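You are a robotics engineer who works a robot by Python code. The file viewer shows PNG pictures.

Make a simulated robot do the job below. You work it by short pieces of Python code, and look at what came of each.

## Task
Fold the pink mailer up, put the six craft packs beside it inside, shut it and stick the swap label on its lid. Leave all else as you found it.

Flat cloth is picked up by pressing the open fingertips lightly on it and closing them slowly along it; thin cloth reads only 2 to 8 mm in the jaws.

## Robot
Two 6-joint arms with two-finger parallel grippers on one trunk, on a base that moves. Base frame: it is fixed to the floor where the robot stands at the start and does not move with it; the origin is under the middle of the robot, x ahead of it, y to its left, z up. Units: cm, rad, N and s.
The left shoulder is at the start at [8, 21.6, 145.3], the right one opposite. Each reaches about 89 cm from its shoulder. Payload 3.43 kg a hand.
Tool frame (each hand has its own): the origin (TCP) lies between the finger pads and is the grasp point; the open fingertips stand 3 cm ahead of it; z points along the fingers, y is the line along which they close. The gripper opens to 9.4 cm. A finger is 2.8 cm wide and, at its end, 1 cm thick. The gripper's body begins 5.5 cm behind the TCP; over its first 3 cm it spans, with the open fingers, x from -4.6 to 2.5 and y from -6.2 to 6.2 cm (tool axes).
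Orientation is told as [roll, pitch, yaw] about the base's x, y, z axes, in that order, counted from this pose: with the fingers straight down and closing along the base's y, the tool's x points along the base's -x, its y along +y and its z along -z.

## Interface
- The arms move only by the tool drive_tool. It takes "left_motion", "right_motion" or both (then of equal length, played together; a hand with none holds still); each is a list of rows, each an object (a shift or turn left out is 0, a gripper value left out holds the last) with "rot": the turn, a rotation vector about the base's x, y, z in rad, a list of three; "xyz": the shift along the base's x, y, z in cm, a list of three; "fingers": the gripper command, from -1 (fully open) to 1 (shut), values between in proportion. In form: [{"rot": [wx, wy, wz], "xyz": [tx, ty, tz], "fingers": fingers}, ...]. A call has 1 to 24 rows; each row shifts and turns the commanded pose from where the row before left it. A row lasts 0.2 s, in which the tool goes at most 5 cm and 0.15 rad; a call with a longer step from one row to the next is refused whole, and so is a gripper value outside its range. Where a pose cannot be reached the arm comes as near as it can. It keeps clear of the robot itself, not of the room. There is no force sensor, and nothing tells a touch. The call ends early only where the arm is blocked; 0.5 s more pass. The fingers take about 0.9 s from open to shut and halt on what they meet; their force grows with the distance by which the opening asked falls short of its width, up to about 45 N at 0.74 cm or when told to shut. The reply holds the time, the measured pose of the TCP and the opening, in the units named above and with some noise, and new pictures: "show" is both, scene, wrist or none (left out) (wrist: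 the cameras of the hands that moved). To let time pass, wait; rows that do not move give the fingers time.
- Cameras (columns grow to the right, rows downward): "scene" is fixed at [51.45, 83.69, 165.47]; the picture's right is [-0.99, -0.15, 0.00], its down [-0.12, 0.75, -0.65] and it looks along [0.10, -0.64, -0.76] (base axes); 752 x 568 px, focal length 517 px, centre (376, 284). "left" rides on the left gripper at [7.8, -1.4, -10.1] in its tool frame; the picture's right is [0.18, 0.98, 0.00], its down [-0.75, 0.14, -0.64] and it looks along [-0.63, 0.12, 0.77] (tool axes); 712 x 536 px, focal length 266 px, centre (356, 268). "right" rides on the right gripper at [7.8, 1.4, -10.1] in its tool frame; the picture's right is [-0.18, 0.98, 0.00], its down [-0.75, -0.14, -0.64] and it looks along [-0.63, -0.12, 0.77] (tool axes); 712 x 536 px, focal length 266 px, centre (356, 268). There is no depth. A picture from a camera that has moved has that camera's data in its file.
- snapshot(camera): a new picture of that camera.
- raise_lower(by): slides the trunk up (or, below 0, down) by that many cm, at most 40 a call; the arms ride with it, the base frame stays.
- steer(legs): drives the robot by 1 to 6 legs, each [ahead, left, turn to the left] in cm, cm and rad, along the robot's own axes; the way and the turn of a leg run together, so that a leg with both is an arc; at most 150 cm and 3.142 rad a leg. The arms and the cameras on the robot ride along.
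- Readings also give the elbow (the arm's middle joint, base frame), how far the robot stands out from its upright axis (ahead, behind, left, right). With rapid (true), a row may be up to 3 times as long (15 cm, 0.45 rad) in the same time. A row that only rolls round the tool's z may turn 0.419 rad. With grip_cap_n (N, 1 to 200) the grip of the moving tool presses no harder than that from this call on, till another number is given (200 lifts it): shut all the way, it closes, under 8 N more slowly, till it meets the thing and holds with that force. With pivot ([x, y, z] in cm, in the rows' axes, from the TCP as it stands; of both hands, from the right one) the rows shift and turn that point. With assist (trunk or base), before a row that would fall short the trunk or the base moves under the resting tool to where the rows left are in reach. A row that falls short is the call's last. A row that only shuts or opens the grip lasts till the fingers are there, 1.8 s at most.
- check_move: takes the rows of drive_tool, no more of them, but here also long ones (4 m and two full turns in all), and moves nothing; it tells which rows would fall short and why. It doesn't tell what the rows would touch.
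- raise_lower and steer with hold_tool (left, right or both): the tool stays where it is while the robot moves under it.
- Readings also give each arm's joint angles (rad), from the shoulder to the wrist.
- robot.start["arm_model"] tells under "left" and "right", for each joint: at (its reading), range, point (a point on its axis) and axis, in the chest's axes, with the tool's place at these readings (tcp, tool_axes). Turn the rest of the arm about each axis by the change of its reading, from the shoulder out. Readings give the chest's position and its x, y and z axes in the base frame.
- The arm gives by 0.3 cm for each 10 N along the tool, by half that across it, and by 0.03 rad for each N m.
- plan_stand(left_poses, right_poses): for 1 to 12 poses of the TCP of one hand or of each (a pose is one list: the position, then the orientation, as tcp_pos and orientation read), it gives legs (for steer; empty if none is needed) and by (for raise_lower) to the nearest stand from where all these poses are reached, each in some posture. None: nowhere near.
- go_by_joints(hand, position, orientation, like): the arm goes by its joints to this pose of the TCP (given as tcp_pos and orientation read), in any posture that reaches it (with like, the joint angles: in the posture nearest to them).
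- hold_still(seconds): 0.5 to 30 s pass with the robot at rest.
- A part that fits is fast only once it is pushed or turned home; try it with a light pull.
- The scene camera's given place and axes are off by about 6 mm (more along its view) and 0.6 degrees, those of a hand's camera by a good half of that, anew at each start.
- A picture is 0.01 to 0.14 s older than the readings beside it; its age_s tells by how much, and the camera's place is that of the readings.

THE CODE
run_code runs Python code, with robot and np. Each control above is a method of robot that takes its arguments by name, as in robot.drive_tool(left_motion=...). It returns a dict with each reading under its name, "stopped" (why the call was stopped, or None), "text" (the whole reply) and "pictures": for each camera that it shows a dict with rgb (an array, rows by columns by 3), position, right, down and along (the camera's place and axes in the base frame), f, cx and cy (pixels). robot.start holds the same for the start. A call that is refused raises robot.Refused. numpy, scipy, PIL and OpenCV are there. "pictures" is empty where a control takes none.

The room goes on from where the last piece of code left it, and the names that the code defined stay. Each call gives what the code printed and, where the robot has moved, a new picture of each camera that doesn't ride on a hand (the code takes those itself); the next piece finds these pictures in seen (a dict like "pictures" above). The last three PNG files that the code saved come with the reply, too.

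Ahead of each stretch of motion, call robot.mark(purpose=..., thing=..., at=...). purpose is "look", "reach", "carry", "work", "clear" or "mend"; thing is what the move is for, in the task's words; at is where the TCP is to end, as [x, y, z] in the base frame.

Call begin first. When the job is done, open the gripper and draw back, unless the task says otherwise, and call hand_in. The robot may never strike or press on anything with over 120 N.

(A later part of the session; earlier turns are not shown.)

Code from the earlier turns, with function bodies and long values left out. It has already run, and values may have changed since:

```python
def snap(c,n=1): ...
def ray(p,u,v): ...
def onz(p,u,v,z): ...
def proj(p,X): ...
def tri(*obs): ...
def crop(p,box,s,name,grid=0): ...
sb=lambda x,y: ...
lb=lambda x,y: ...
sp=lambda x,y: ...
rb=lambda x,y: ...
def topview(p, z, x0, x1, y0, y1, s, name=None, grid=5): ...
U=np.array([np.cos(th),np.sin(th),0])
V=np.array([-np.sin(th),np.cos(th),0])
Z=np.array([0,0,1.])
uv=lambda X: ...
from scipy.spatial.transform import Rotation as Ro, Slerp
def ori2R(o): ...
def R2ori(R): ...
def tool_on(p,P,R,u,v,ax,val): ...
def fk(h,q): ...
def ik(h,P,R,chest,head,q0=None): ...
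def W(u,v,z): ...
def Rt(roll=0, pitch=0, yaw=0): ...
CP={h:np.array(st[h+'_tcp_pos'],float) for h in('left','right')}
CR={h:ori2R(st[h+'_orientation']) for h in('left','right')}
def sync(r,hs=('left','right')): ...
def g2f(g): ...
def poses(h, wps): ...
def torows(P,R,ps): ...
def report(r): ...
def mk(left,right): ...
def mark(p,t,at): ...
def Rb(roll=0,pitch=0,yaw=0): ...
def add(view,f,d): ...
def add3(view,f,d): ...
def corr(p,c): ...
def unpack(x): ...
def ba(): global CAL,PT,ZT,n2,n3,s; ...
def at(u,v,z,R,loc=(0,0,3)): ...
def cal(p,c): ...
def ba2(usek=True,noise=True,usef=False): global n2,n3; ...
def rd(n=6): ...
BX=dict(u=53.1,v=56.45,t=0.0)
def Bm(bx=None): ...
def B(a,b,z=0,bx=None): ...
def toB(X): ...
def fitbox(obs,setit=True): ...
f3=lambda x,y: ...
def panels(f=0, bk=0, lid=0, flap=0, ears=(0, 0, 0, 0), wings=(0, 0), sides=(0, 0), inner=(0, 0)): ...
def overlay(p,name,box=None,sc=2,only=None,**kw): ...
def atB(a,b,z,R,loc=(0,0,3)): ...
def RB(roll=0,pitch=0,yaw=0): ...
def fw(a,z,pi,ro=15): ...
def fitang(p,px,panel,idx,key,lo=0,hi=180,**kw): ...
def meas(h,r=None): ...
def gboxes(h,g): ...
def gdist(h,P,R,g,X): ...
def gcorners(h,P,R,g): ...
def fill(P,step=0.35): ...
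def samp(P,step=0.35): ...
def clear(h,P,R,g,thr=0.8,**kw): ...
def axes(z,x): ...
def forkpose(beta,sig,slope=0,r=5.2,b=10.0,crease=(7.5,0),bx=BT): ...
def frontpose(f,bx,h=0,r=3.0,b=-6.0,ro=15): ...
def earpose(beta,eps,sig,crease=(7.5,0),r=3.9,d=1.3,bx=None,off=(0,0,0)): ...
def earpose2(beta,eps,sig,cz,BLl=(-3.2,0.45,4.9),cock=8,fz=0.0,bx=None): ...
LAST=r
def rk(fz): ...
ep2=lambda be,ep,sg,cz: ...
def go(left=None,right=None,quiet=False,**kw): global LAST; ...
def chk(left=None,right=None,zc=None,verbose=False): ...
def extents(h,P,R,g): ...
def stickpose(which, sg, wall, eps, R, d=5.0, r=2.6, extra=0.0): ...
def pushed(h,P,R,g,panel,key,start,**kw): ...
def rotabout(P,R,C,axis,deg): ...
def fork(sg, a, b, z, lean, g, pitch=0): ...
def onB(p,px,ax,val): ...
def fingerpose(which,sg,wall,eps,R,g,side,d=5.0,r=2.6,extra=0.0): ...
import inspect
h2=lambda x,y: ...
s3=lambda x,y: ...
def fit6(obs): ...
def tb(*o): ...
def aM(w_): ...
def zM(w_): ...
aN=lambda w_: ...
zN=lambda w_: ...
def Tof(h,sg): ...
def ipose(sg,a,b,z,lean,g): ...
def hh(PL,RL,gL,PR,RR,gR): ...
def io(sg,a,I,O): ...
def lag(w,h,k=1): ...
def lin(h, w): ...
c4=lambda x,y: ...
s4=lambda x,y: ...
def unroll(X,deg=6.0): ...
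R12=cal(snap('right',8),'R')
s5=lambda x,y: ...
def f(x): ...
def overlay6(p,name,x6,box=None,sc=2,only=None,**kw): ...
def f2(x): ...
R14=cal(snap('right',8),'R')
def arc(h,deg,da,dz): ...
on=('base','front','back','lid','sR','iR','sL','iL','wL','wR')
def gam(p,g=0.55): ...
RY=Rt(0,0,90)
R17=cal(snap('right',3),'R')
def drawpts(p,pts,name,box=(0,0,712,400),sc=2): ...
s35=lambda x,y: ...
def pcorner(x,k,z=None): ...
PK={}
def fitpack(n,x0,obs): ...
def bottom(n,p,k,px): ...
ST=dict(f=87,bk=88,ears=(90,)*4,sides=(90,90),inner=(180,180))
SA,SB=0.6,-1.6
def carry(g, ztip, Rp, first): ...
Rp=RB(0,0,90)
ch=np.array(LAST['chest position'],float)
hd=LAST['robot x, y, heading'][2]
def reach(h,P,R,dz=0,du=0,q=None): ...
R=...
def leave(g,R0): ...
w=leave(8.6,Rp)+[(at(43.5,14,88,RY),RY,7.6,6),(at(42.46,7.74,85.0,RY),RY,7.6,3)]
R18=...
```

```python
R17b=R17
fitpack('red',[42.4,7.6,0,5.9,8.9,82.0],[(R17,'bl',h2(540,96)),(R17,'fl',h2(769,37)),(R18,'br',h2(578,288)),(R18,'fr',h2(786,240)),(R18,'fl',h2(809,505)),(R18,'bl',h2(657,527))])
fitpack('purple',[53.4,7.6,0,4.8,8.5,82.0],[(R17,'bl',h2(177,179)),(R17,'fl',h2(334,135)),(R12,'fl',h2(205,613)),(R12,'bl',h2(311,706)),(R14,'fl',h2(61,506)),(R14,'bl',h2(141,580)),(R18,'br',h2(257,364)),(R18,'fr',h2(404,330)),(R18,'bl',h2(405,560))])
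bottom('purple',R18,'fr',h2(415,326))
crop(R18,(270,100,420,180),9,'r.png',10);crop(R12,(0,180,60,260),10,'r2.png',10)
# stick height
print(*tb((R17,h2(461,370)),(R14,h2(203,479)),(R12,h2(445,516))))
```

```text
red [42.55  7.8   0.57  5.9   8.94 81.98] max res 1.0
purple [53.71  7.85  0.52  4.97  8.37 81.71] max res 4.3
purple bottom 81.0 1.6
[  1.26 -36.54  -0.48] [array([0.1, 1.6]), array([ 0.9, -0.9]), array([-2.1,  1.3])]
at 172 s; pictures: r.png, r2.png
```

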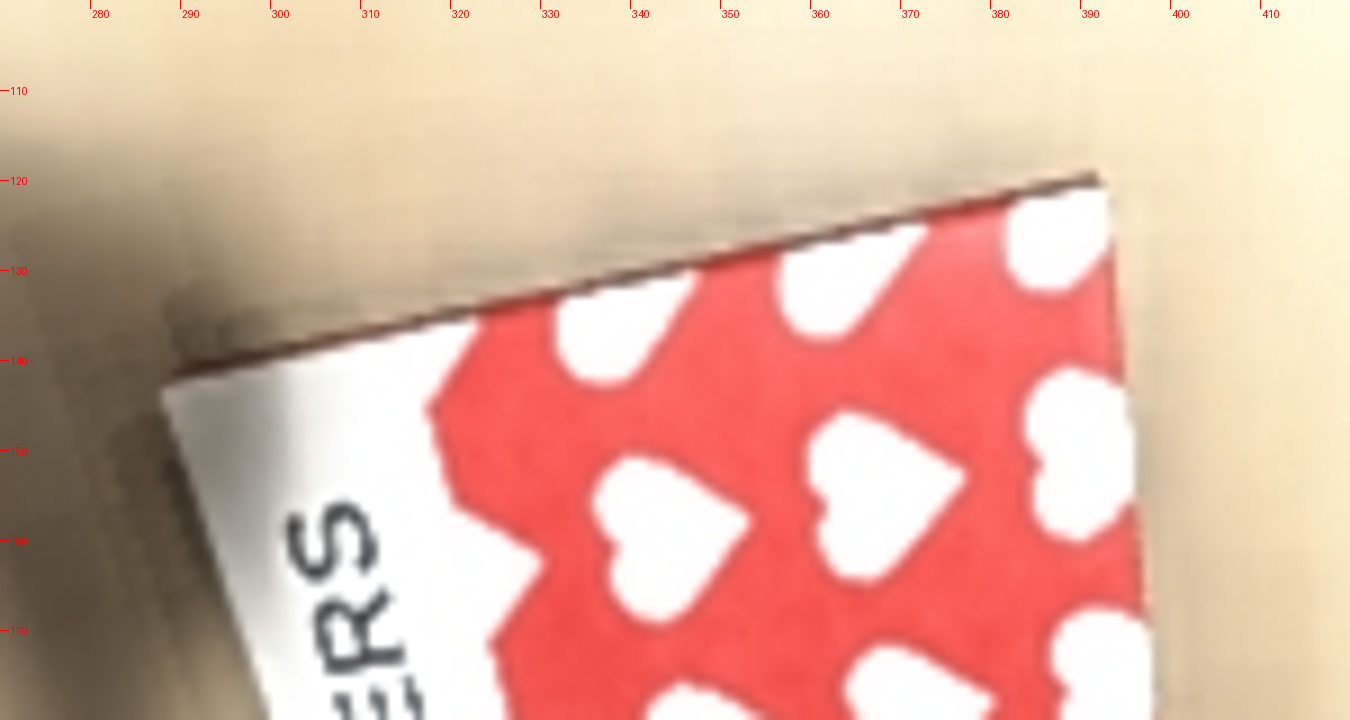

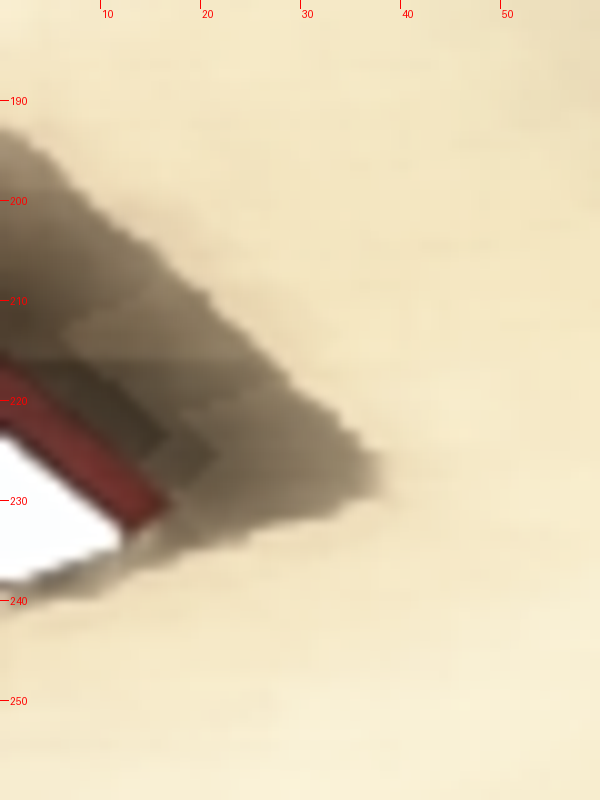

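```python
R=Rt(0,0,90.4)
w=[(at(42.58,7.75,82.6,R),R,7.6,1),(at(42.58,7.75,81.42,R),R,7.6,1)]
mark('reach','red craft pack',w[-1][0]);go(right=w+[(None,None,5.35,3)])
g=LAST['right_finger_gap']
if 5.5<g<6.2:
    w=carry(5.35,0.7,Rp,[(at(42.8,8.5,85,R),R,5.35,2)])
    w[1]=w[1][:3]+(7,)
    if chk(right=w):
        mark('carry','red craft pack',w[-1][0]);go(right=w)
R19=cal(snap('right',2),'R');crop(R19,(0,0,712,400),2,'r.png')
```

```text
left uvz [52.15 66.57 85.09] err [-0.23  0.03 -0.16] rot err [-0.01 -0.4  -0.12] gap 1.3 q [-0.21 -0.14  0.    1.78 -0.13 -1.06  0.23]
right uvz [42.63  7.78 84.35] err [ 0.05  0.03 -0.07] rot err [-0.12  0.11 -0.19] gap 5.9 q [ 0.61  0.08  0.    1.62 -0.   -1.7  -2.19]
t 174.3 chest [  3.19  51.68 140.36] stopped None
right 17 rows; max err 0.0 at 16 qmin [-0.54  0.02  0.    1.29 -0.   -2.   -2.19] qmax [ 0.6   0.34  0.    1.91  0.   -1.62 -1.02] maxstep 0.13
every row is in reach
left uvz [52.13 66.58 85.09] err [-0.25  0.04 -0.16] rot err [-0.01 -0.4  -0.23] gap 1.3 q [-0.21 -0.14  0.    1.78 -0.13 -1.06  0.23]
right uvz [51.72 54.18 85.2 ] err [0.01 0.09 0.42] rot err [-0.11  0.12 -0.2 ] gap 5.9 q [-0.54  0.33  0.    1.3   0.   -1.63 -1.01]
t 178.3 chest [  3.17  51.69 140.37] stopped None
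at 178 s; pictures: scene, r.png
```

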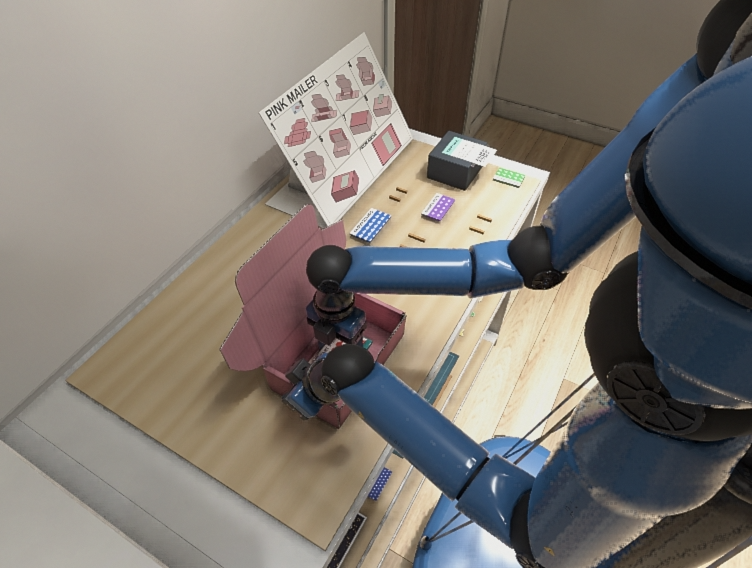

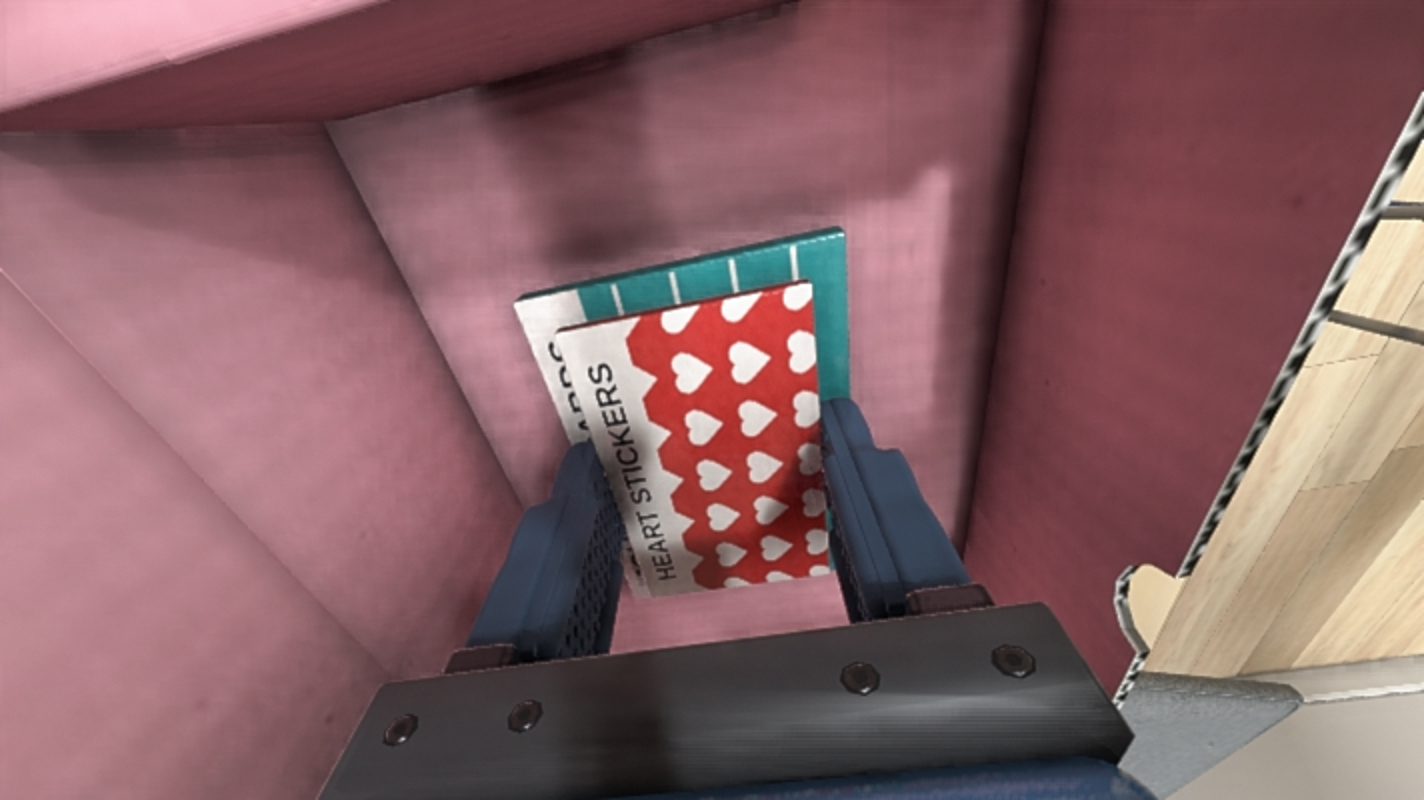

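```python
mark('clear','red craft pack',atB(SA,SB,1.25,Rp));go(right=[(atB(SA,SB,1.22,Rp),Rp,5.35,1),(None,None,7.0,1)],quiet=True)
w=leave(7.0,Rp)[1:]+[(at(57,28,89.5,RY),RY,7.0,4),(at(64.4,21.35,85.0,RY),RY,7.0,4)]
for P,R_,g in poses('right',w): print(uv(P+R_@[0,0,3]).round(1),clear('right',P,R_,g,1.2,**ST))
if chk(right=w):
    mark('reach','blue craft pack',w[-1][0]);go(right=w)
    R19=cal(snap('right',3),'R');drawpts(R19,[pcorner(PK[n],k,82.15) for n in('blue','purple') for k in('bl','br','fl','fr')],'r.png')
```

```text
[51.6 53.8 85.2] []
[51.5 53.5 88.1] []
[51.3 51.6 89.6] []
[51.  49.7 91.1] []
[50.2 45.  91.1] []
[49.3 40.2 91.1] []
[51.2 37.2 90.7] []
[53.2 34.1 90.3] []
[55.1 31.1 89.9] []
[57.  28.  89.5] []
[58.8 26.3 88.4] []
[60.7 24.7 87.2] []
[62.6 23.  86.1] []
[64.4 21.4 85. ] []
right 14 rows; max err 0.0 at 5 qmin [-0.53  0.15  0.    1.04  0.   -1.99 -1.73] qmax [ 0.16  0.55  0.    1.84  0.   -1.59 -1.02] maxstep 0.16
every row is in reach
left uvz [52.19 66.55 85.09] err [-0.19  0.02 -0.16] rot err [-0.01 -0.4  -0.12] gap 1.3 q [-0.21 -0.14  0.    1.78 -0.13 -1.06  0.23]
right uvz [64.58 21.38 88.16] err [0.18 0.03 0.16] rot err [-0.11  0.17 -0.25] gap 6.99 q [ 0.16  0.56  0.    1.04 -0.   -1.6  -1.73]
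t 182.5 chest [  3.24  51.64 140.36] stopped None
at 182 s; pictures: scene, r.png
```

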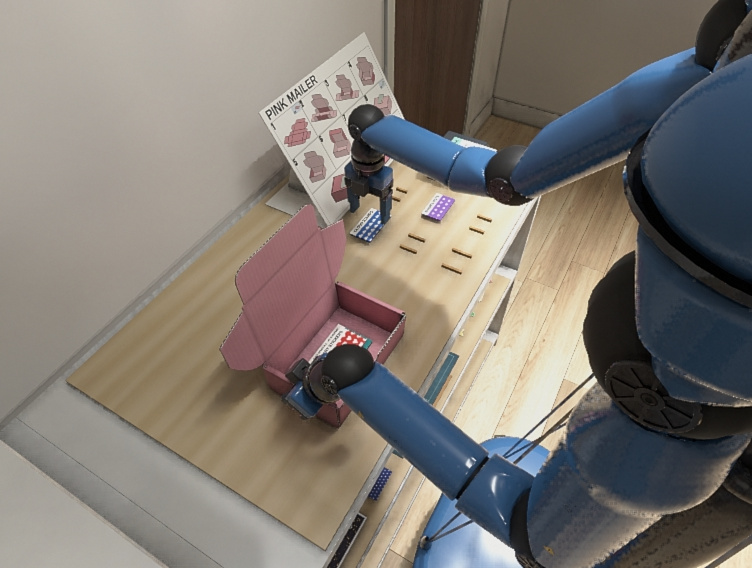

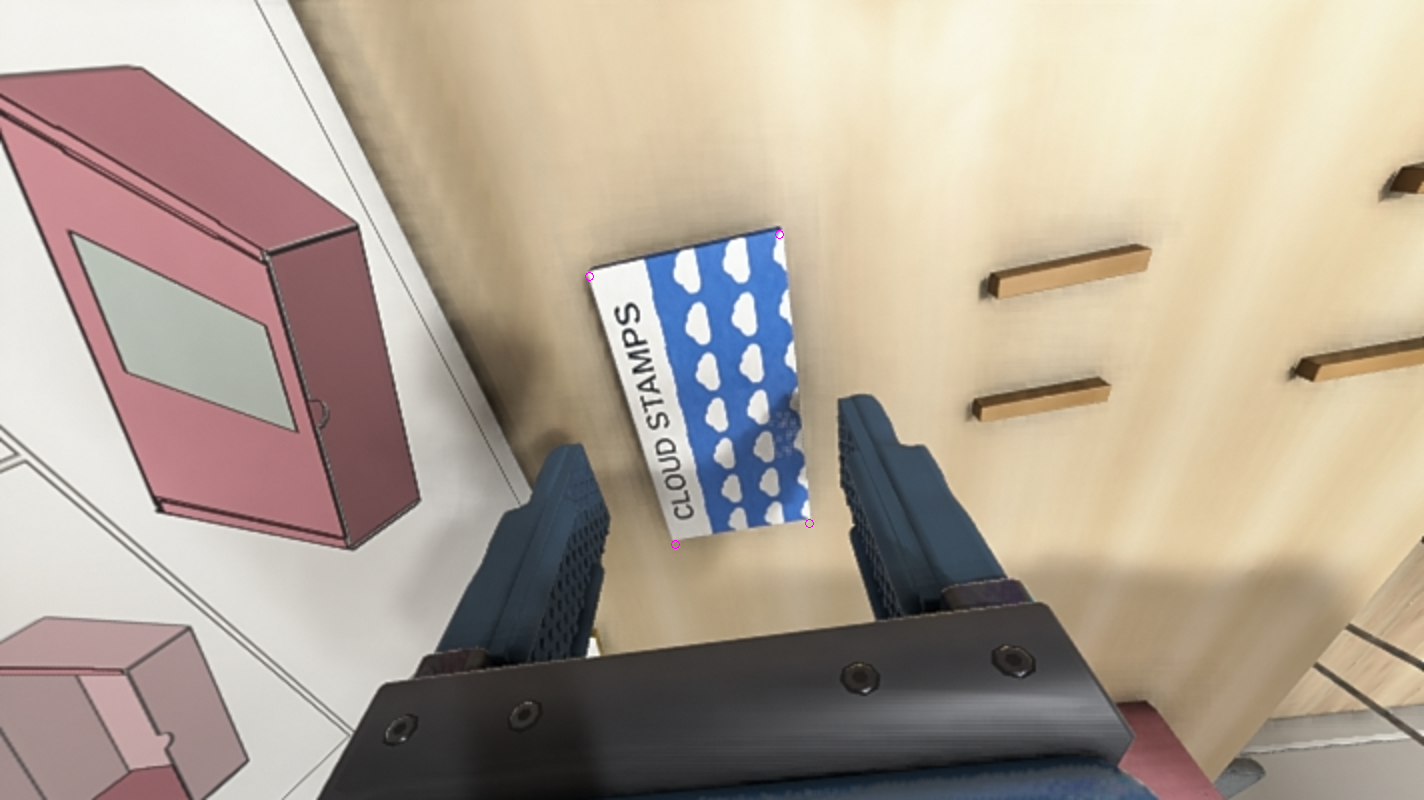

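```python
R=Rt(0,0,90.3)
w=[(at(64.35,21.2,82.6,R),R,7.0,1),(at(64.35,21.2,81.33,R),R,7.0,1)]
mark('reach','blue craft pack',w[-1][0]);go(right=w+[(None,None,4.75,3)])
g=LAST['right_finger_gap']
if 4.9<g<5.7:
    w=carry(4.75,1.68,Rp,[(at(63.6,21.5,85,R),R,4.75,2),(at(55.5,28,90,R),R,4.75,3)])
    if chk(right=w):
        mark('carry','blue craft pack',w[-1][0]);go(right=w)
R20=cal(snap('right',2),'R');crop(R20,(0,0,712,400),2,'r.png')
```

```text
left uvz [52.16 66.56 85.09] err [-0.22  0.03 -0.16] rot err [-0.01 -0.4  -0.12] gap 1.3 q [-0.21 -0.14  0.    1.78 -0.13 -1.06  0.23]
right uvz [64.35 21.32 84.4 ] err [0.   0.12 0.07] rot err [-0.17  0.11 -0.14] gap 5.31 q [ 0.16  0.57  0.    0.89 -0.   -1.47 -1.74]
t 184.3 chest [  3.19  51.68 140.36] stopped None
right 17 rows; max err 0.0 at 8 qmin [-0.54  0.14  0.    1.    0.   -2.   -1.74] qmax [ 0.16  0.55  0.    1.86  0.   -1.54 -1.02] maxstep 0.21
every row is in reach
left uvz [52.16 66.57 85.09] err [-0.22  0.04 -0.16] rot err [-0.01 -0.4  -0.12] gap 1.3 q [-0.21 -0.14  0.    1.78 -0.13 -1.06  0.23]
right uvz [51.66 54.16 85.5 ] err [-0.04  0.07 -0.26] rot err [-0.11  0.   -0.26] gap 5.31 q [-0.54  0.33  0.    1.32 -0.   -1.65 -1.01]
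t 188.2 chest [  3.2   51.69 140.36] stopped None
at 188 s; pictures: scene, r.png
```

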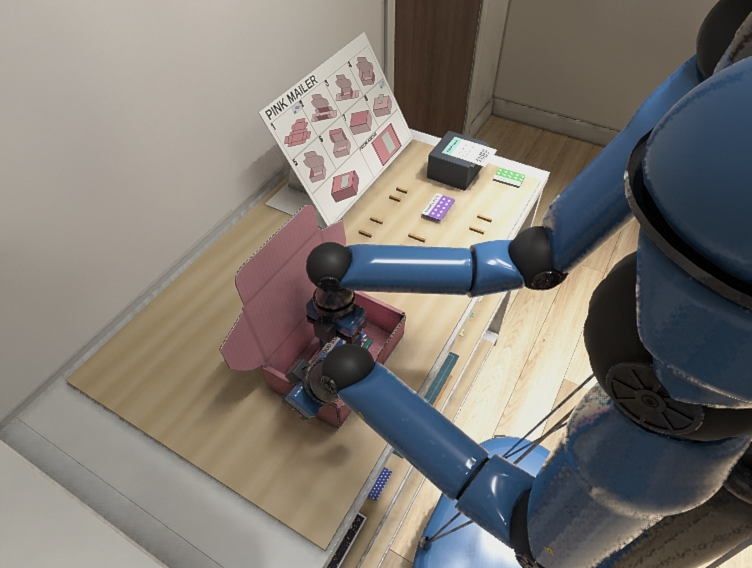

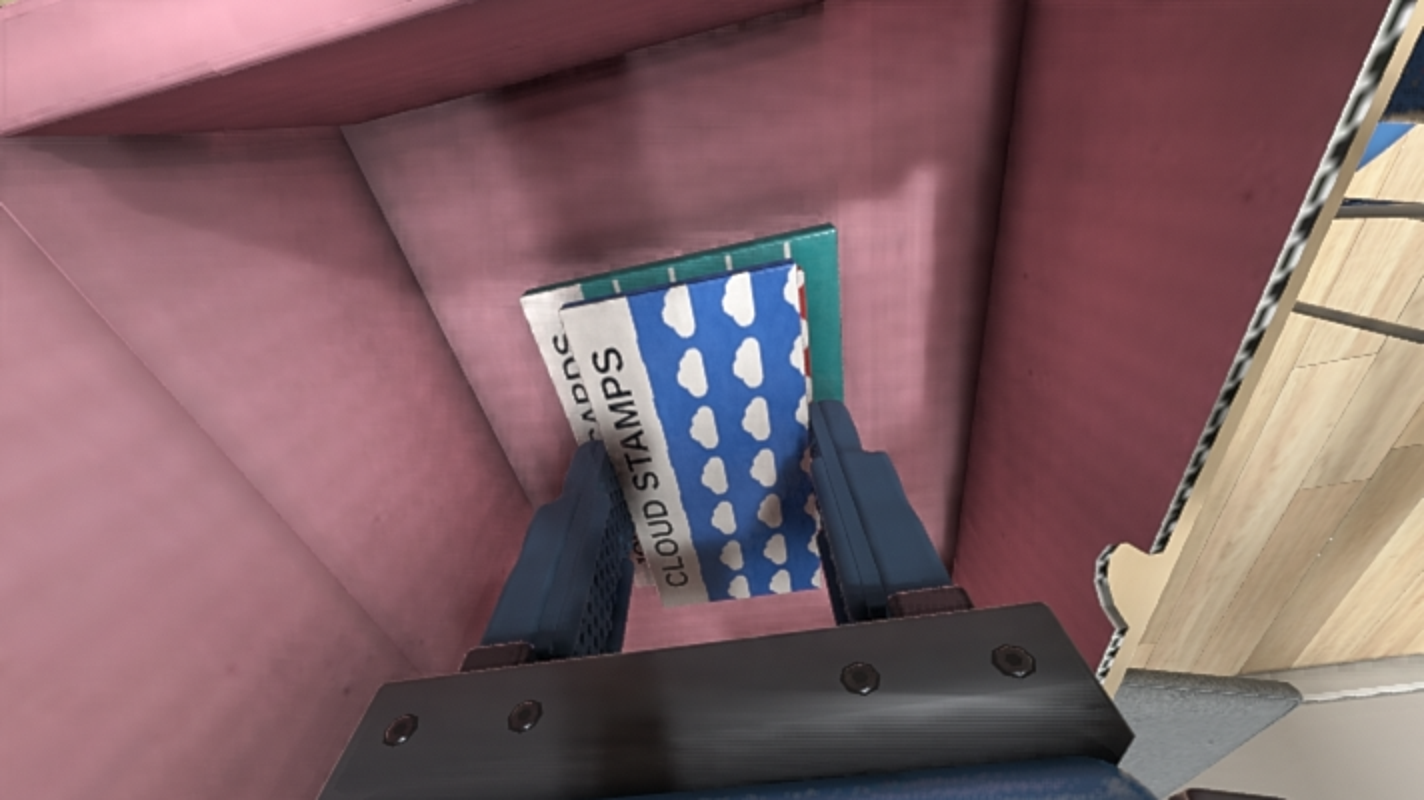

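```python
mark('clear','blue craft pack',CP['right']);go(right=[(None,None,6.6,1)],quiet=True)
w=leave(6.6,Rp)[1:]+[(at(52.8,16,88.5,RY),RY,6.6,6),(at(53.55,7.85,85.0,RY),RY,6.6,3)]
if chk(right=w):
    mark('reach','purple craft pack',w[-1][0]);go(right=w)
    R21=cal(snap('right',3),'R');drawpts(R21,[pcorner(PK[n],k,82.15) for n in('purple',) for k in('bl','br','fl','fr')],'r.png')
```

```text
right 15 rows; max err 0.0 at 5 qmin [-0.53  0.14  0.    1.36  0.   -1.99 -2.05] qmax [ 0.48  0.35  0.    1.84  0.   -1.71 -1.02] maxstep 0.11
every row is in reach
left uvz [52.17 66.54 85.09] err [-0.21  0.   -0.16] rot err [-0.01 -0.4  -0.23] gap 1.3 q [-0.21 -0.14  0.    1.78 -0.13 -1.06  0.23]
right uvz [53.62  7.76 87.9 ] err [ 0.07 -0.09 -0.1 ] rot err [ 0.    0.29 -0.36] gap 6.59 q [ 0.48  0.36  0.    1.35 -0.   -1.71 -2.05]
t 192.4 chest [  3.22  51.61 140.36] stopped None
at 192 s; pictures: scene, r.png
```

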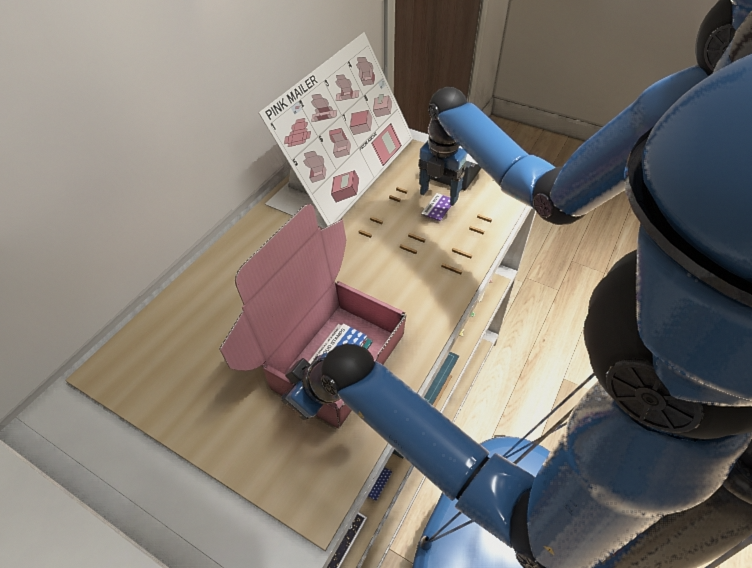

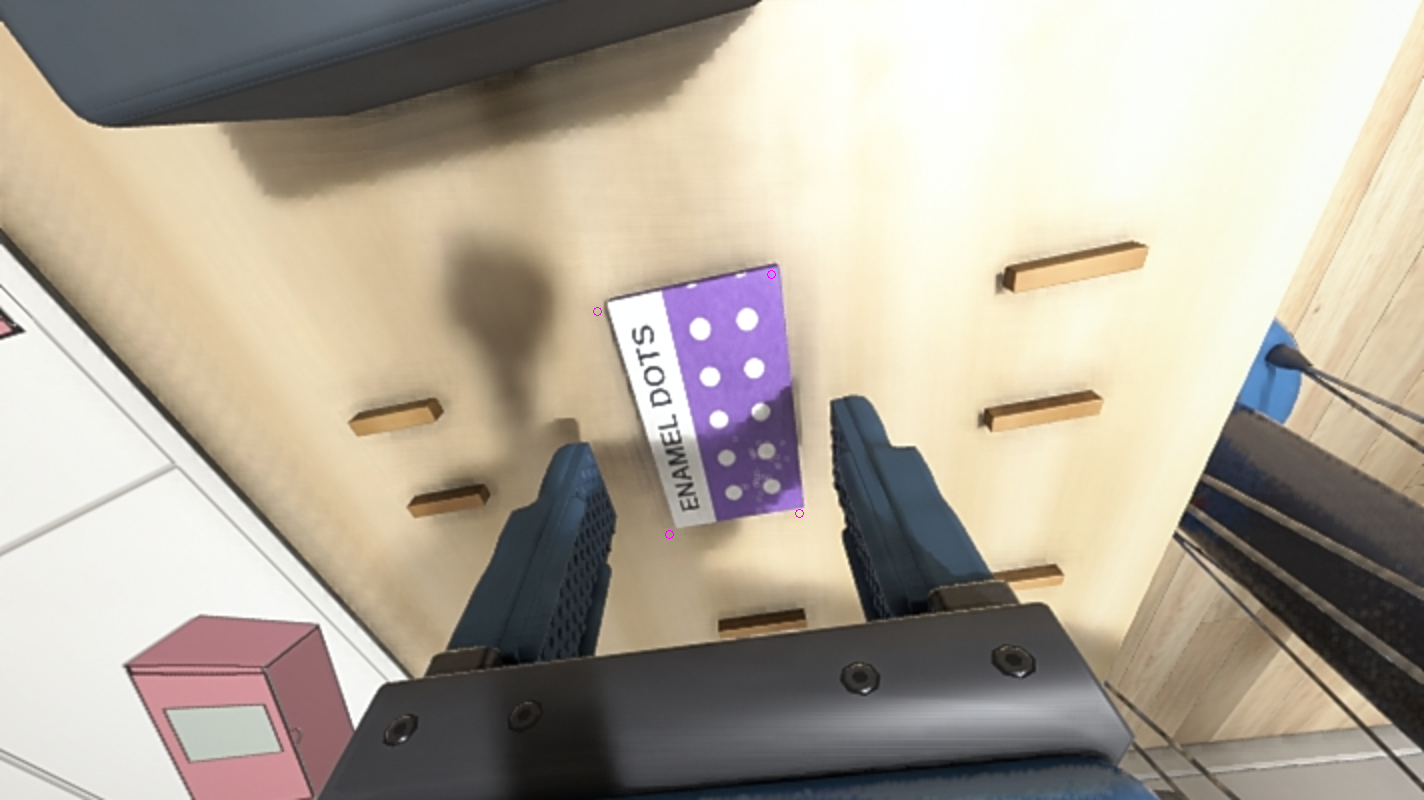

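```python
R=Rt(0,0,90.3)
w=[(at(53.42,7.6,82.6,R),R,6.6,1),(at(53.42,7.6,81.42,R),R,6.6,1)]
mark('reach','purple craft pack',w[-1][0]);go(right=w+[(None,None,4.3,3)])
g=LAST['right_finger_gap']
if 4.45<g<5.3:
    w=carry(4.3,2.15,Rp,[(at(53.3,8.5,85,R),R,4.3,2)]);w[1]=w[1][:3]+(7,)
    if chk(right=w):
        mark('carry','purple craft pack',w[-1][0]);go(right=w)
R22=cal(snap('right',2),'R');crop(R22,(0,0,712,400),2,'r.png')
```

```text
left uvz [52.15 66.57 85.09] err [-0.23  0.03 -0.16] rot err [ 0.04 -0.35 -0.03] gap 1.3 q [-0.21 -0.14  0.    1.78 -0.13 -1.06  0.23]
right uvz [53.63  7.62 84.5 ] err [0.21 0.02 0.08] rot err [-0.17  0.34 -0.09] gap 4.85 q [ 0.48  0.36  0.    1.24 -0.   -1.6  -2.06]
t 194.2 chest [  3.2   51.67 140.36] stopped None
right 17 rows; max err 0.0 at 8 qmin [-0.54  0.13  0.    1.32  0.   -2.   -2.06] qmax [ 0.48  0.34  0.    1.86  0.   -1.66 -1.02] maxstep 0.12
every row is in reach
left uvz [52.16 66.57 85.09] err [-0.22  0.04 -0.16] rot err [ 0.04 -0.35 -0.03] gap 1.3 q [-0.21 -0.14  0.    1.78 -0.13 -1.06  0.23]
right uvz [51.84 54.11 86.25] err [0.14 0.02 0.02] rot err [-0.18 -0.17 -0.31] gap 4.85 q [-0.54  0.33  0.    1.34 -0.   -1.67 -1.01]
t 198.0 chest [  3.21  51.69 140.36] stopped None
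at 198 s; pictures: scene, r.png
```

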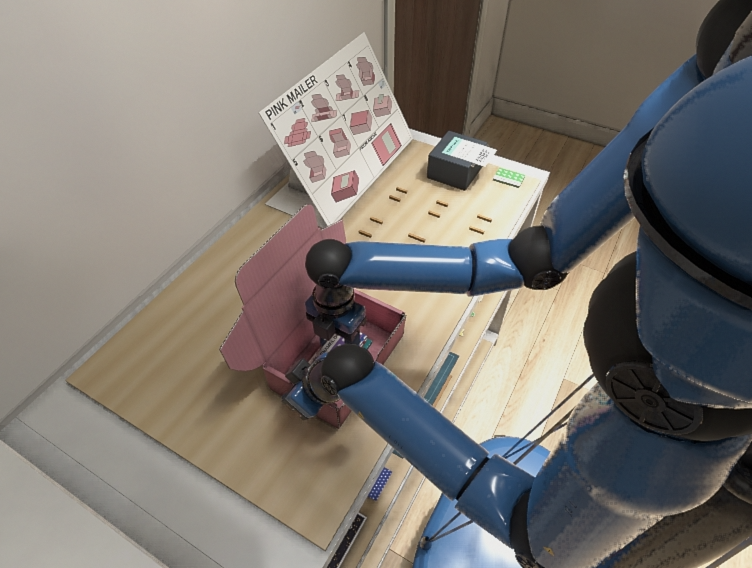

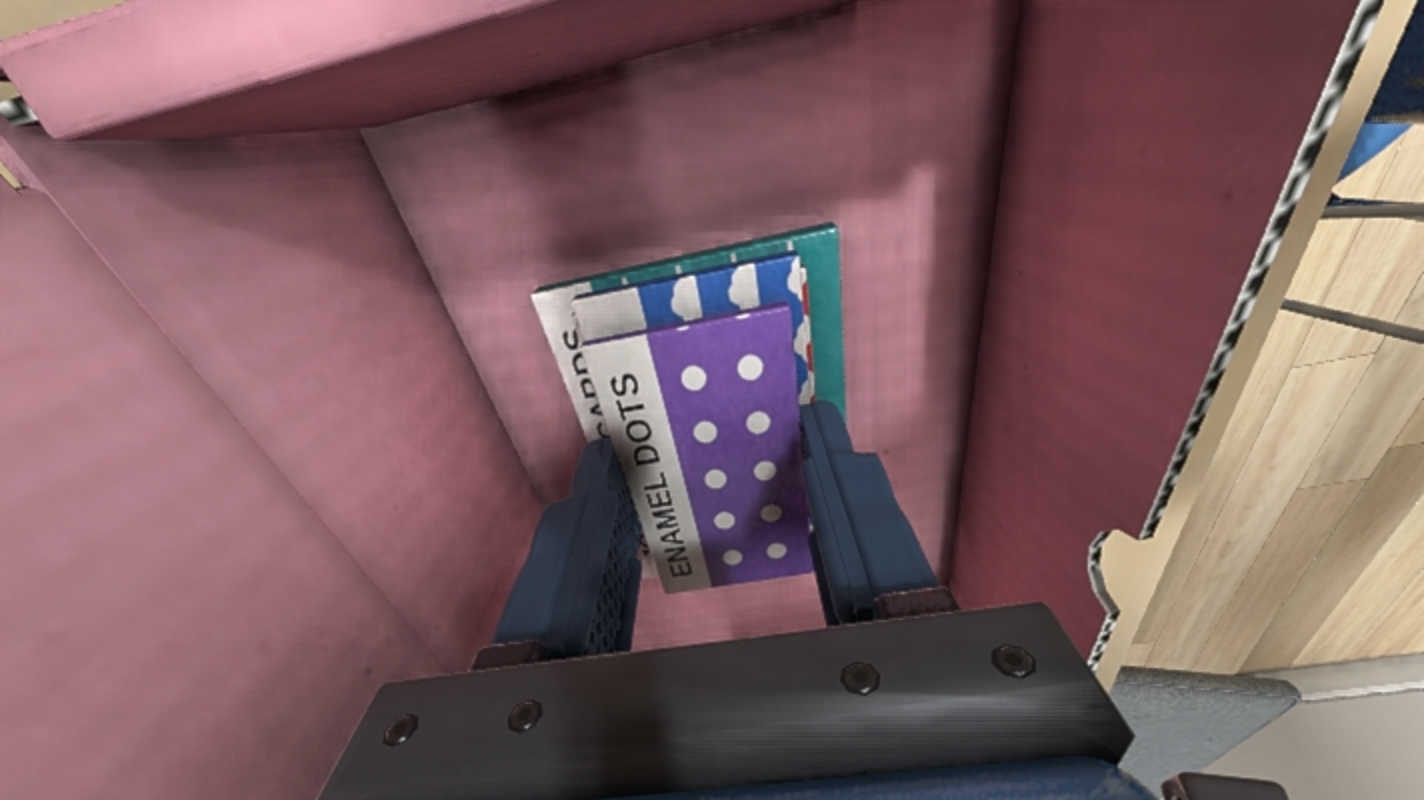

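```python
RYe=Rt(0,-28,-5.5);Rm=Rt(0,-10,45)
w=leave(6.2,Rp)[1:]+[(at(55,30.5,91,Rm),Rm,8.6,5),(at(68,32,89,RYe),RYe,8.6,7),(at(76.0,35.2,85.0,RYe),RYe,8.6,3)]
for P,R_,g in poses('right',w): print(uv(P+R_@[0,0,3]).round(1),clear('right',P,R_,g,2.0,**ST))
```

```text
[51.6 53.8 85.7] []
[51.5 53.5 88.1] []
[51.3 51.6 89.6] []
[51.  49.7 91.1] []
[50.2 45.  91.1] []
[49.3 40.2 91.1] []
[50.3 38.6 91.1] []
[51.2 37.  91. ] []
[52.2 35.4 91. ] []
[53.1 33.8 91. ] []
[54.1 32.2 91. ] []
[55.  30.5 91. ] []
[56.9 30.8 90.7] []
[58.7 31.  90.4] []
[60.6 31.2 90.1] ['wR-f+1 2.0']
[62.4 31.5 89.8] ['wR-f+1 1.8']
[64.3 31.7 89.5] ['wR-f+1 2.0']
[66.2 31.8 89.3] []
[68. 32. 89.] ['wR-body 1.8']
[70.7 33.1 87.7] ['wR-cam 1.6']
[73.3 34.1 86.3] ['wR-cam 0.4']
[76.  35.2 85. ] ['wR-cam 0.8']
at 198 s; pictures: none, as the robot has not moved
```

```python
BX0=dict(BX)
w=leave(6.2,Rp)[1:]+[(at(55,30.5,91,Rm),Rm,8.6,5),(at(68,32.5,89,RYe),RYe,8.6,7),(at(76.0,35.2,85.0,RYe),RYe,8.6,3)]
wl=[(None,None,0,6),(CP['left']+4*V+0.05*Z,None,0,5)]
BX.update(v=BX0['v']+4)
def armpts(h,P,R,q=None):
    ch=np.array(LAST['chest position'],float);hd=LAST['robot x, y, heading'][2];Rc=Ro.from_euler('z',hd).as_matrix()
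    q,e=ik(h,P,R,ch,hd,LAST[h+'_joint angles'] if q is None else q);pts=fk(h,q)[2];return [ch+Rc@p for p in pts],q,e
def armclear(h,P,R,q=None,**st):
    pts,q,e=armpts(h,P,R,q);el,wr=pts[3],pts[5];seg=el+np.linspace(0,1,30)[:,None]*(wr-el);o,Rb_=Bm();best=(99,'')
    for k,Pn in panels(**st).items():
        X=samp(o+Pn@Rb_.T);d=np.linalg.norm(X[:,None]-seg[None],axis=2).min()-4.6
        best=min(best,(round(d,1),k))
    return best,uv(el).round(0)
for P,R_,g in poses('right',w+[(at(76.0,35.2,81.8,RYe),RYe,8.6,1)])[11:]: print(uv(P+R_@[0,0,3]).round(1),clear('right',P,R_,g,3.0,**ST),armclear('right',P,R_,**ST))
BX.update(BX0)
ok=chk(left=wl,right=w)
```

```text
[55.  30.5 91. ] [] ((np.float64(16.1), 'wR'), array([ 20.,  30., 105.]))
[56.9 30.8 90.7] [] ((np.float64(15.5), 'wR'), array([ 21.,  30., 105.]))
[58.7 31.2 90.4] [] ((np.float64(14.8), 'wR'), array([ 22.,  30., 105.]))
[60.6 31.5 90.1] [] ((np.float64(14.0), 'wR'), array([ 22.,  30., 106.]))
[62.4 31.7 89.8] [] ((np.float64(13.2), 'wR'), array([ 23.,  30., 106.]))
[64.3 32.  89.5] [] ((np.float64(12.2), 'wR'), array([ 24.,  30., 106.]))
[66.2 32.3 89.3] [] ((np.float64(11.2), 'wR'), array([ 24.,  31., 106.]))
[68.  32.5 89. ] [] ((np.float64(10.1), 'wR'), array([ 25.,  31., 107.]))
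[70.7 33.4 87.7] [] ((np.float64(8.4), 'wR'), array([ 28.,  31., 108.]))
[73.3 34.3 86.3] [] ((np.float64(7.1), 'wR'), array([ 31.,  32., 110.]))
[76.  35.2 85. ] [] ((np.float64(6.3), 'wR'), array([ 34.,  32., 112.]))
[76.  35.2 81.8] [] ((np.float64(4.8), 'wR'), array([ 35.,  32., 113.]))
left 22 rows; max err 0.0 at 10 qmin [-0.21 -0.15  0.    1.78 -0.12 -1.07  0.08] qmax [-0.08 -0.14  0.    1.79 -0.04 -1.06  0.22] maxstep 0.03
right 22 rows; max err 0.0 at 5 qmin [-0.53  0.14  0.    0.92 -0.05 -1.99 -1.29] qmax [-0.01  0.57  0.    1.85  0.03 -1.01  0.21] maxstep 0.22
every row is in reach
at 198 s; pictures: scene
```

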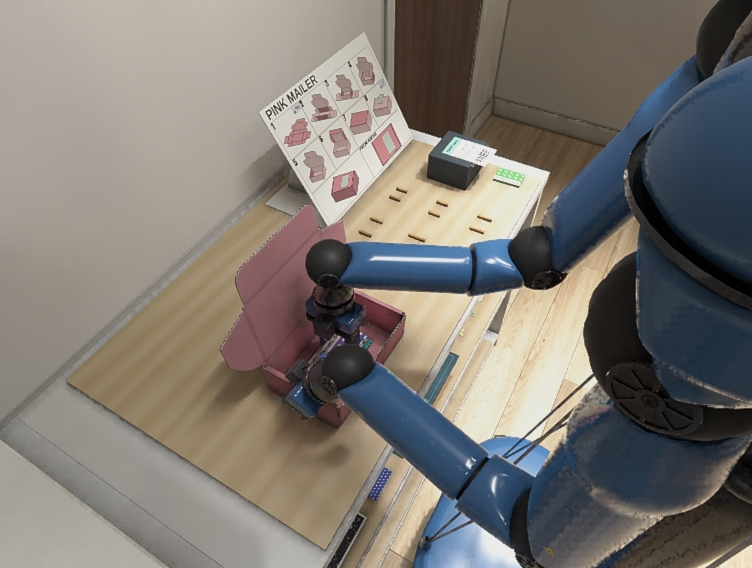

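```python
mark('clear','purple craft pack',CP['right']);go(right=[(None,None,6.2,1)],quiet=True)
mark('reach','yellow craft pack',w[-1][0]);go(left=wl,right=w)
BX.update(v=BX0['v']+4)
R23=cal(snap('right',3),'R');drawpts(R23,[pcorner(PK[n],k,81.55) for n in('yellow',) for k in('bl','br','fl','fr')],'r.png')
S23=cal(snap('scene',6),'S');overlay(S23,'s.png',(180,170,500,460),4,only=on,**ST)
```

```text
left uvz [52.27 70.54 85.06] err [-0.11  0.   -0.24] rot err [ 0.04 -0.35  0.03] gap 1.3 q [-0.09 -0.16  0.    1.79 -0.05 -1.05  0.08]
right uvz [74.73 35.15 87.55] err [ 0.13 -0.05 -0.1 ] rot err [ 0.07  0.12 -0.02] gap 8.59 q [-0.09  0.58  0.    0.91 -0.05 -1.    0.2 ]
t 204.0 chest [  3.19  51.66 140.36] stopped None
at 204 s; pictures: scene, r.png, s.png
```

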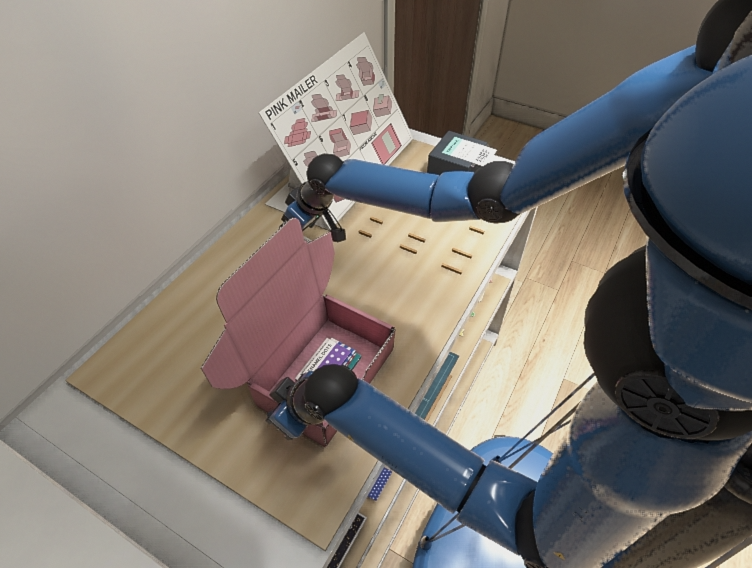

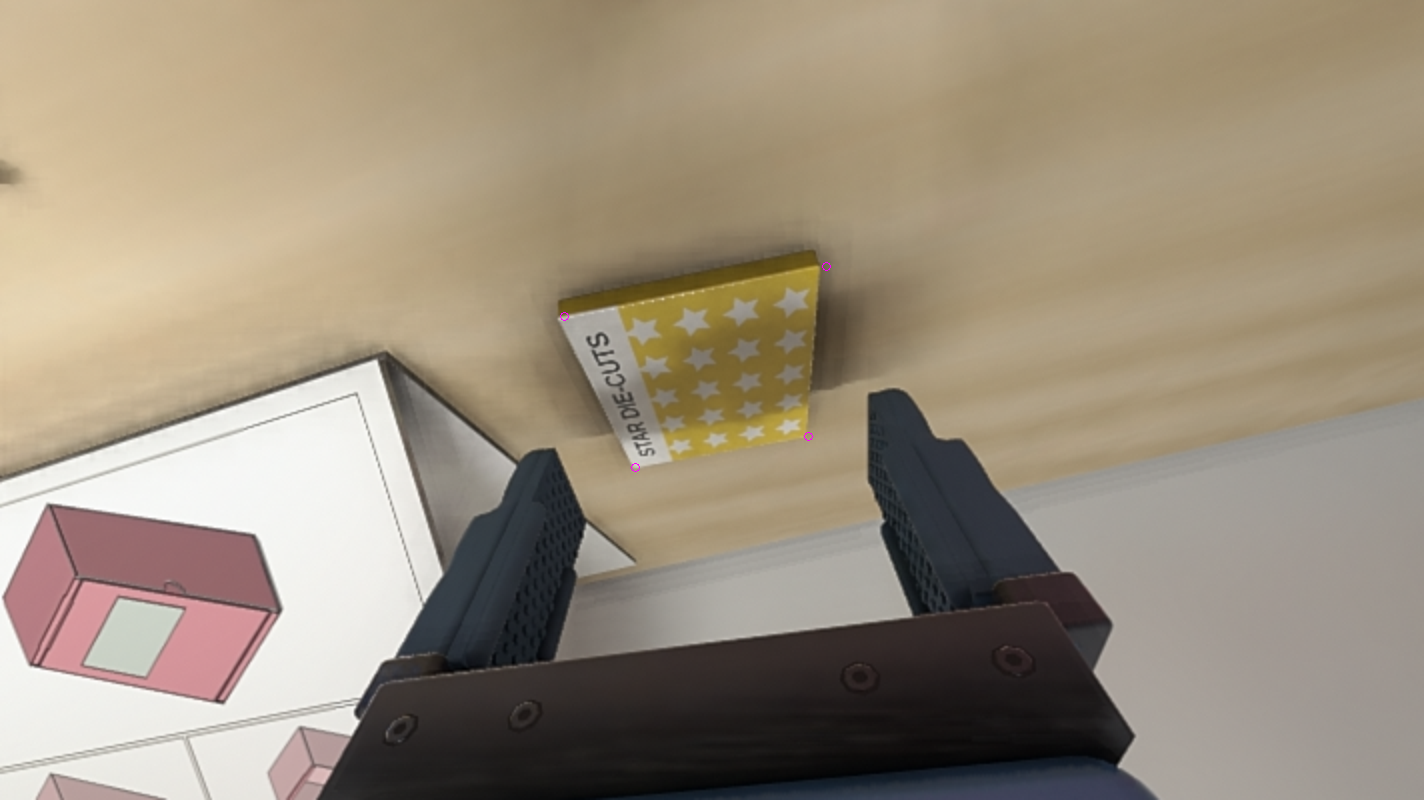

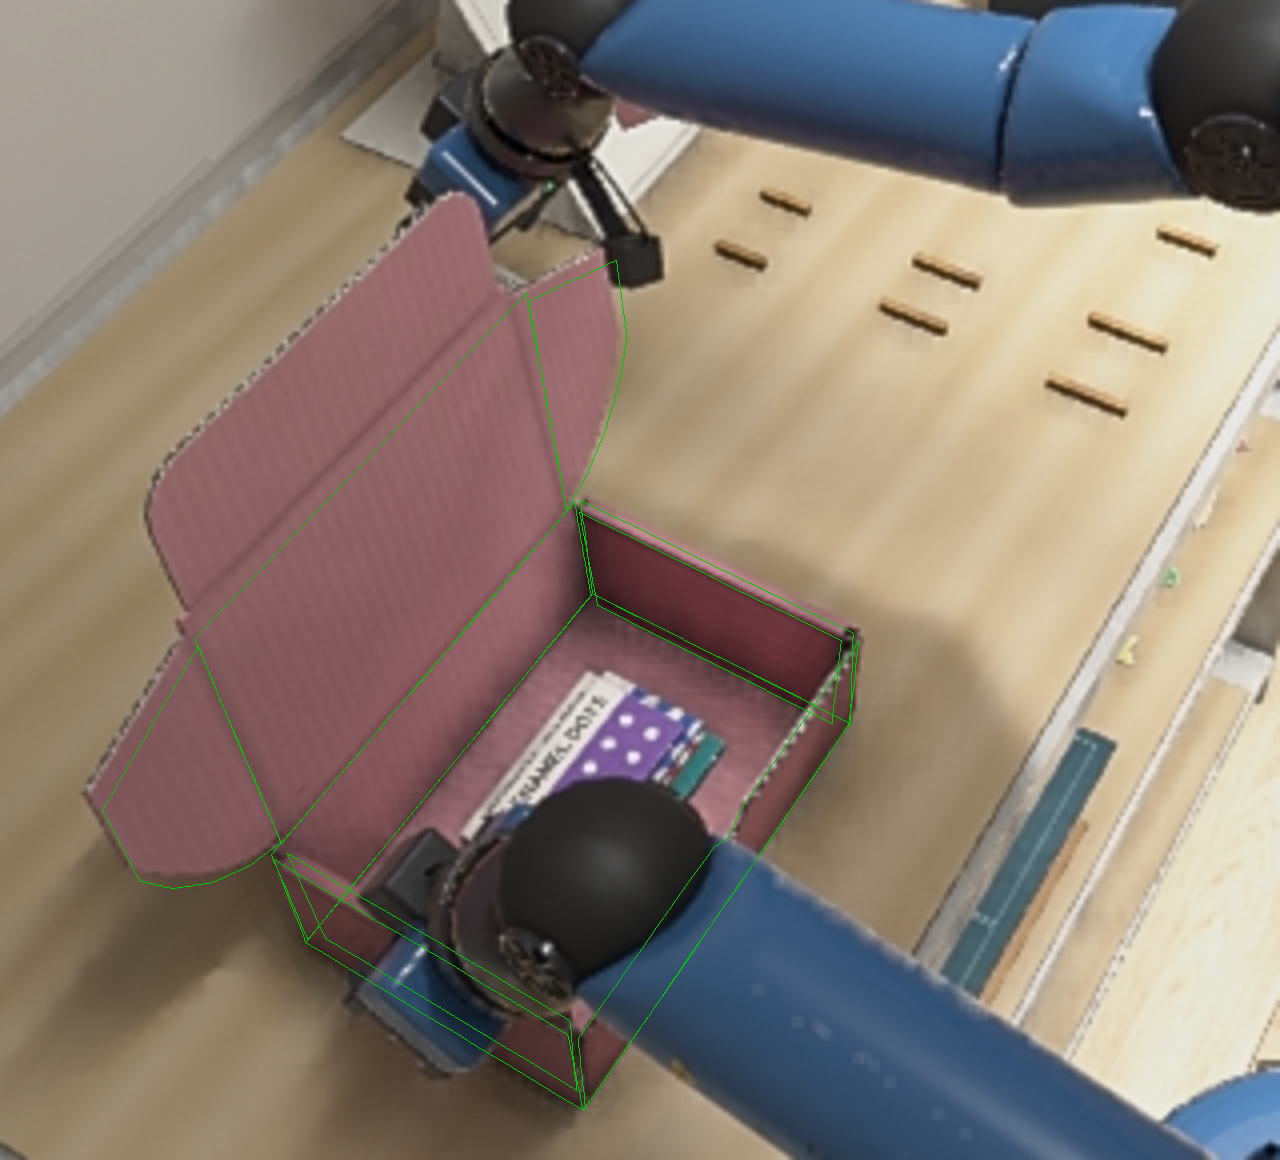

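```python
cs={k:uv(onz(R23,*h2(*px),81.63)) if len(inspect.signature(onz).parameters)==4 else uv(onz(R23,h2(*px),81.63)) for k,px in dict(fr=(559,319),fl=(820,266),bl=(806,436),br=(634,467)).items()}
for k in cs: print(k,cs[k].round(2))
c=np.mean(list(cs.values()),0);e=(cs['bl']-cs['fl']+cs['br']-cs['fr'])/2;e2=(cs['fl']-cs['fr']+cs['bl']-cs['br'])/2
yw=(np.degrees(np.arctan2(e[1],e[0]))+np.degrees(np.arctan2(-e2[0],e2[1])))/2;print(c,yw,np.linalg.norm(e),np.linalg.norm(e2))
R=Rt(0,-25,yw);dd=np.array([np.cos(np.radians(yw)),np.sin(np.radians(yw))])*0.85
w=[(at(c[0]+dd[0]-0.2,c[1]+dd[1],82.7,R),R,8.6,2),(at(c[0]+dd[0],c[1]+dd[1],81.45,R),R,8.6,1)]
if chk(right=w):
    mark('reach','yellow craft pack',w[-1][0]);go(right=w+[(None,None,6.25,3)])
    R24=cal(snap('right',2),'R');crop(R24,(0,0,712,400),2,'r.png')
```

```text
fr [72.34 32.07 81.63]
fl [73.19 38.87 81.63]
bl [80.92 37.87 81.63]
br [80.01 31.09 81.63]
[76.62 34.97 81.63] -7.330495788035921 7.761325430597438 6.842666647137238
right 3 rows; max err 0.0 at 1 qmin [-0.09  0.63  0.    0.43 -0.05 -0.96  0.22] qmax [-0.09  0.78  0.    0.78 -0.05 -0.78  0.24] maxstep 0.18
every row is in reach
left uvz [52.42 70.41 85.2 ] err [ 0.04 -0.12 -0.1 ] rot err [-0.01 -0.4  -0.17] gap 1.3 q [-0.09 -0.16  0.    1.8  -0.04 -1.06  0.08]
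right uvz [76.34 34.69 84.5 ] err [ 0.15 -0.17  0.33] rot err [-0.37 -0.21 -0.24] gap 6.77 q [-0.09  0.78  0.    0.46 -0.06 -0.8   0.25]
t 206.2 chest [  3.1   51.78 140.37] stopped None
at 206 s; pictures: scene, r.png
```

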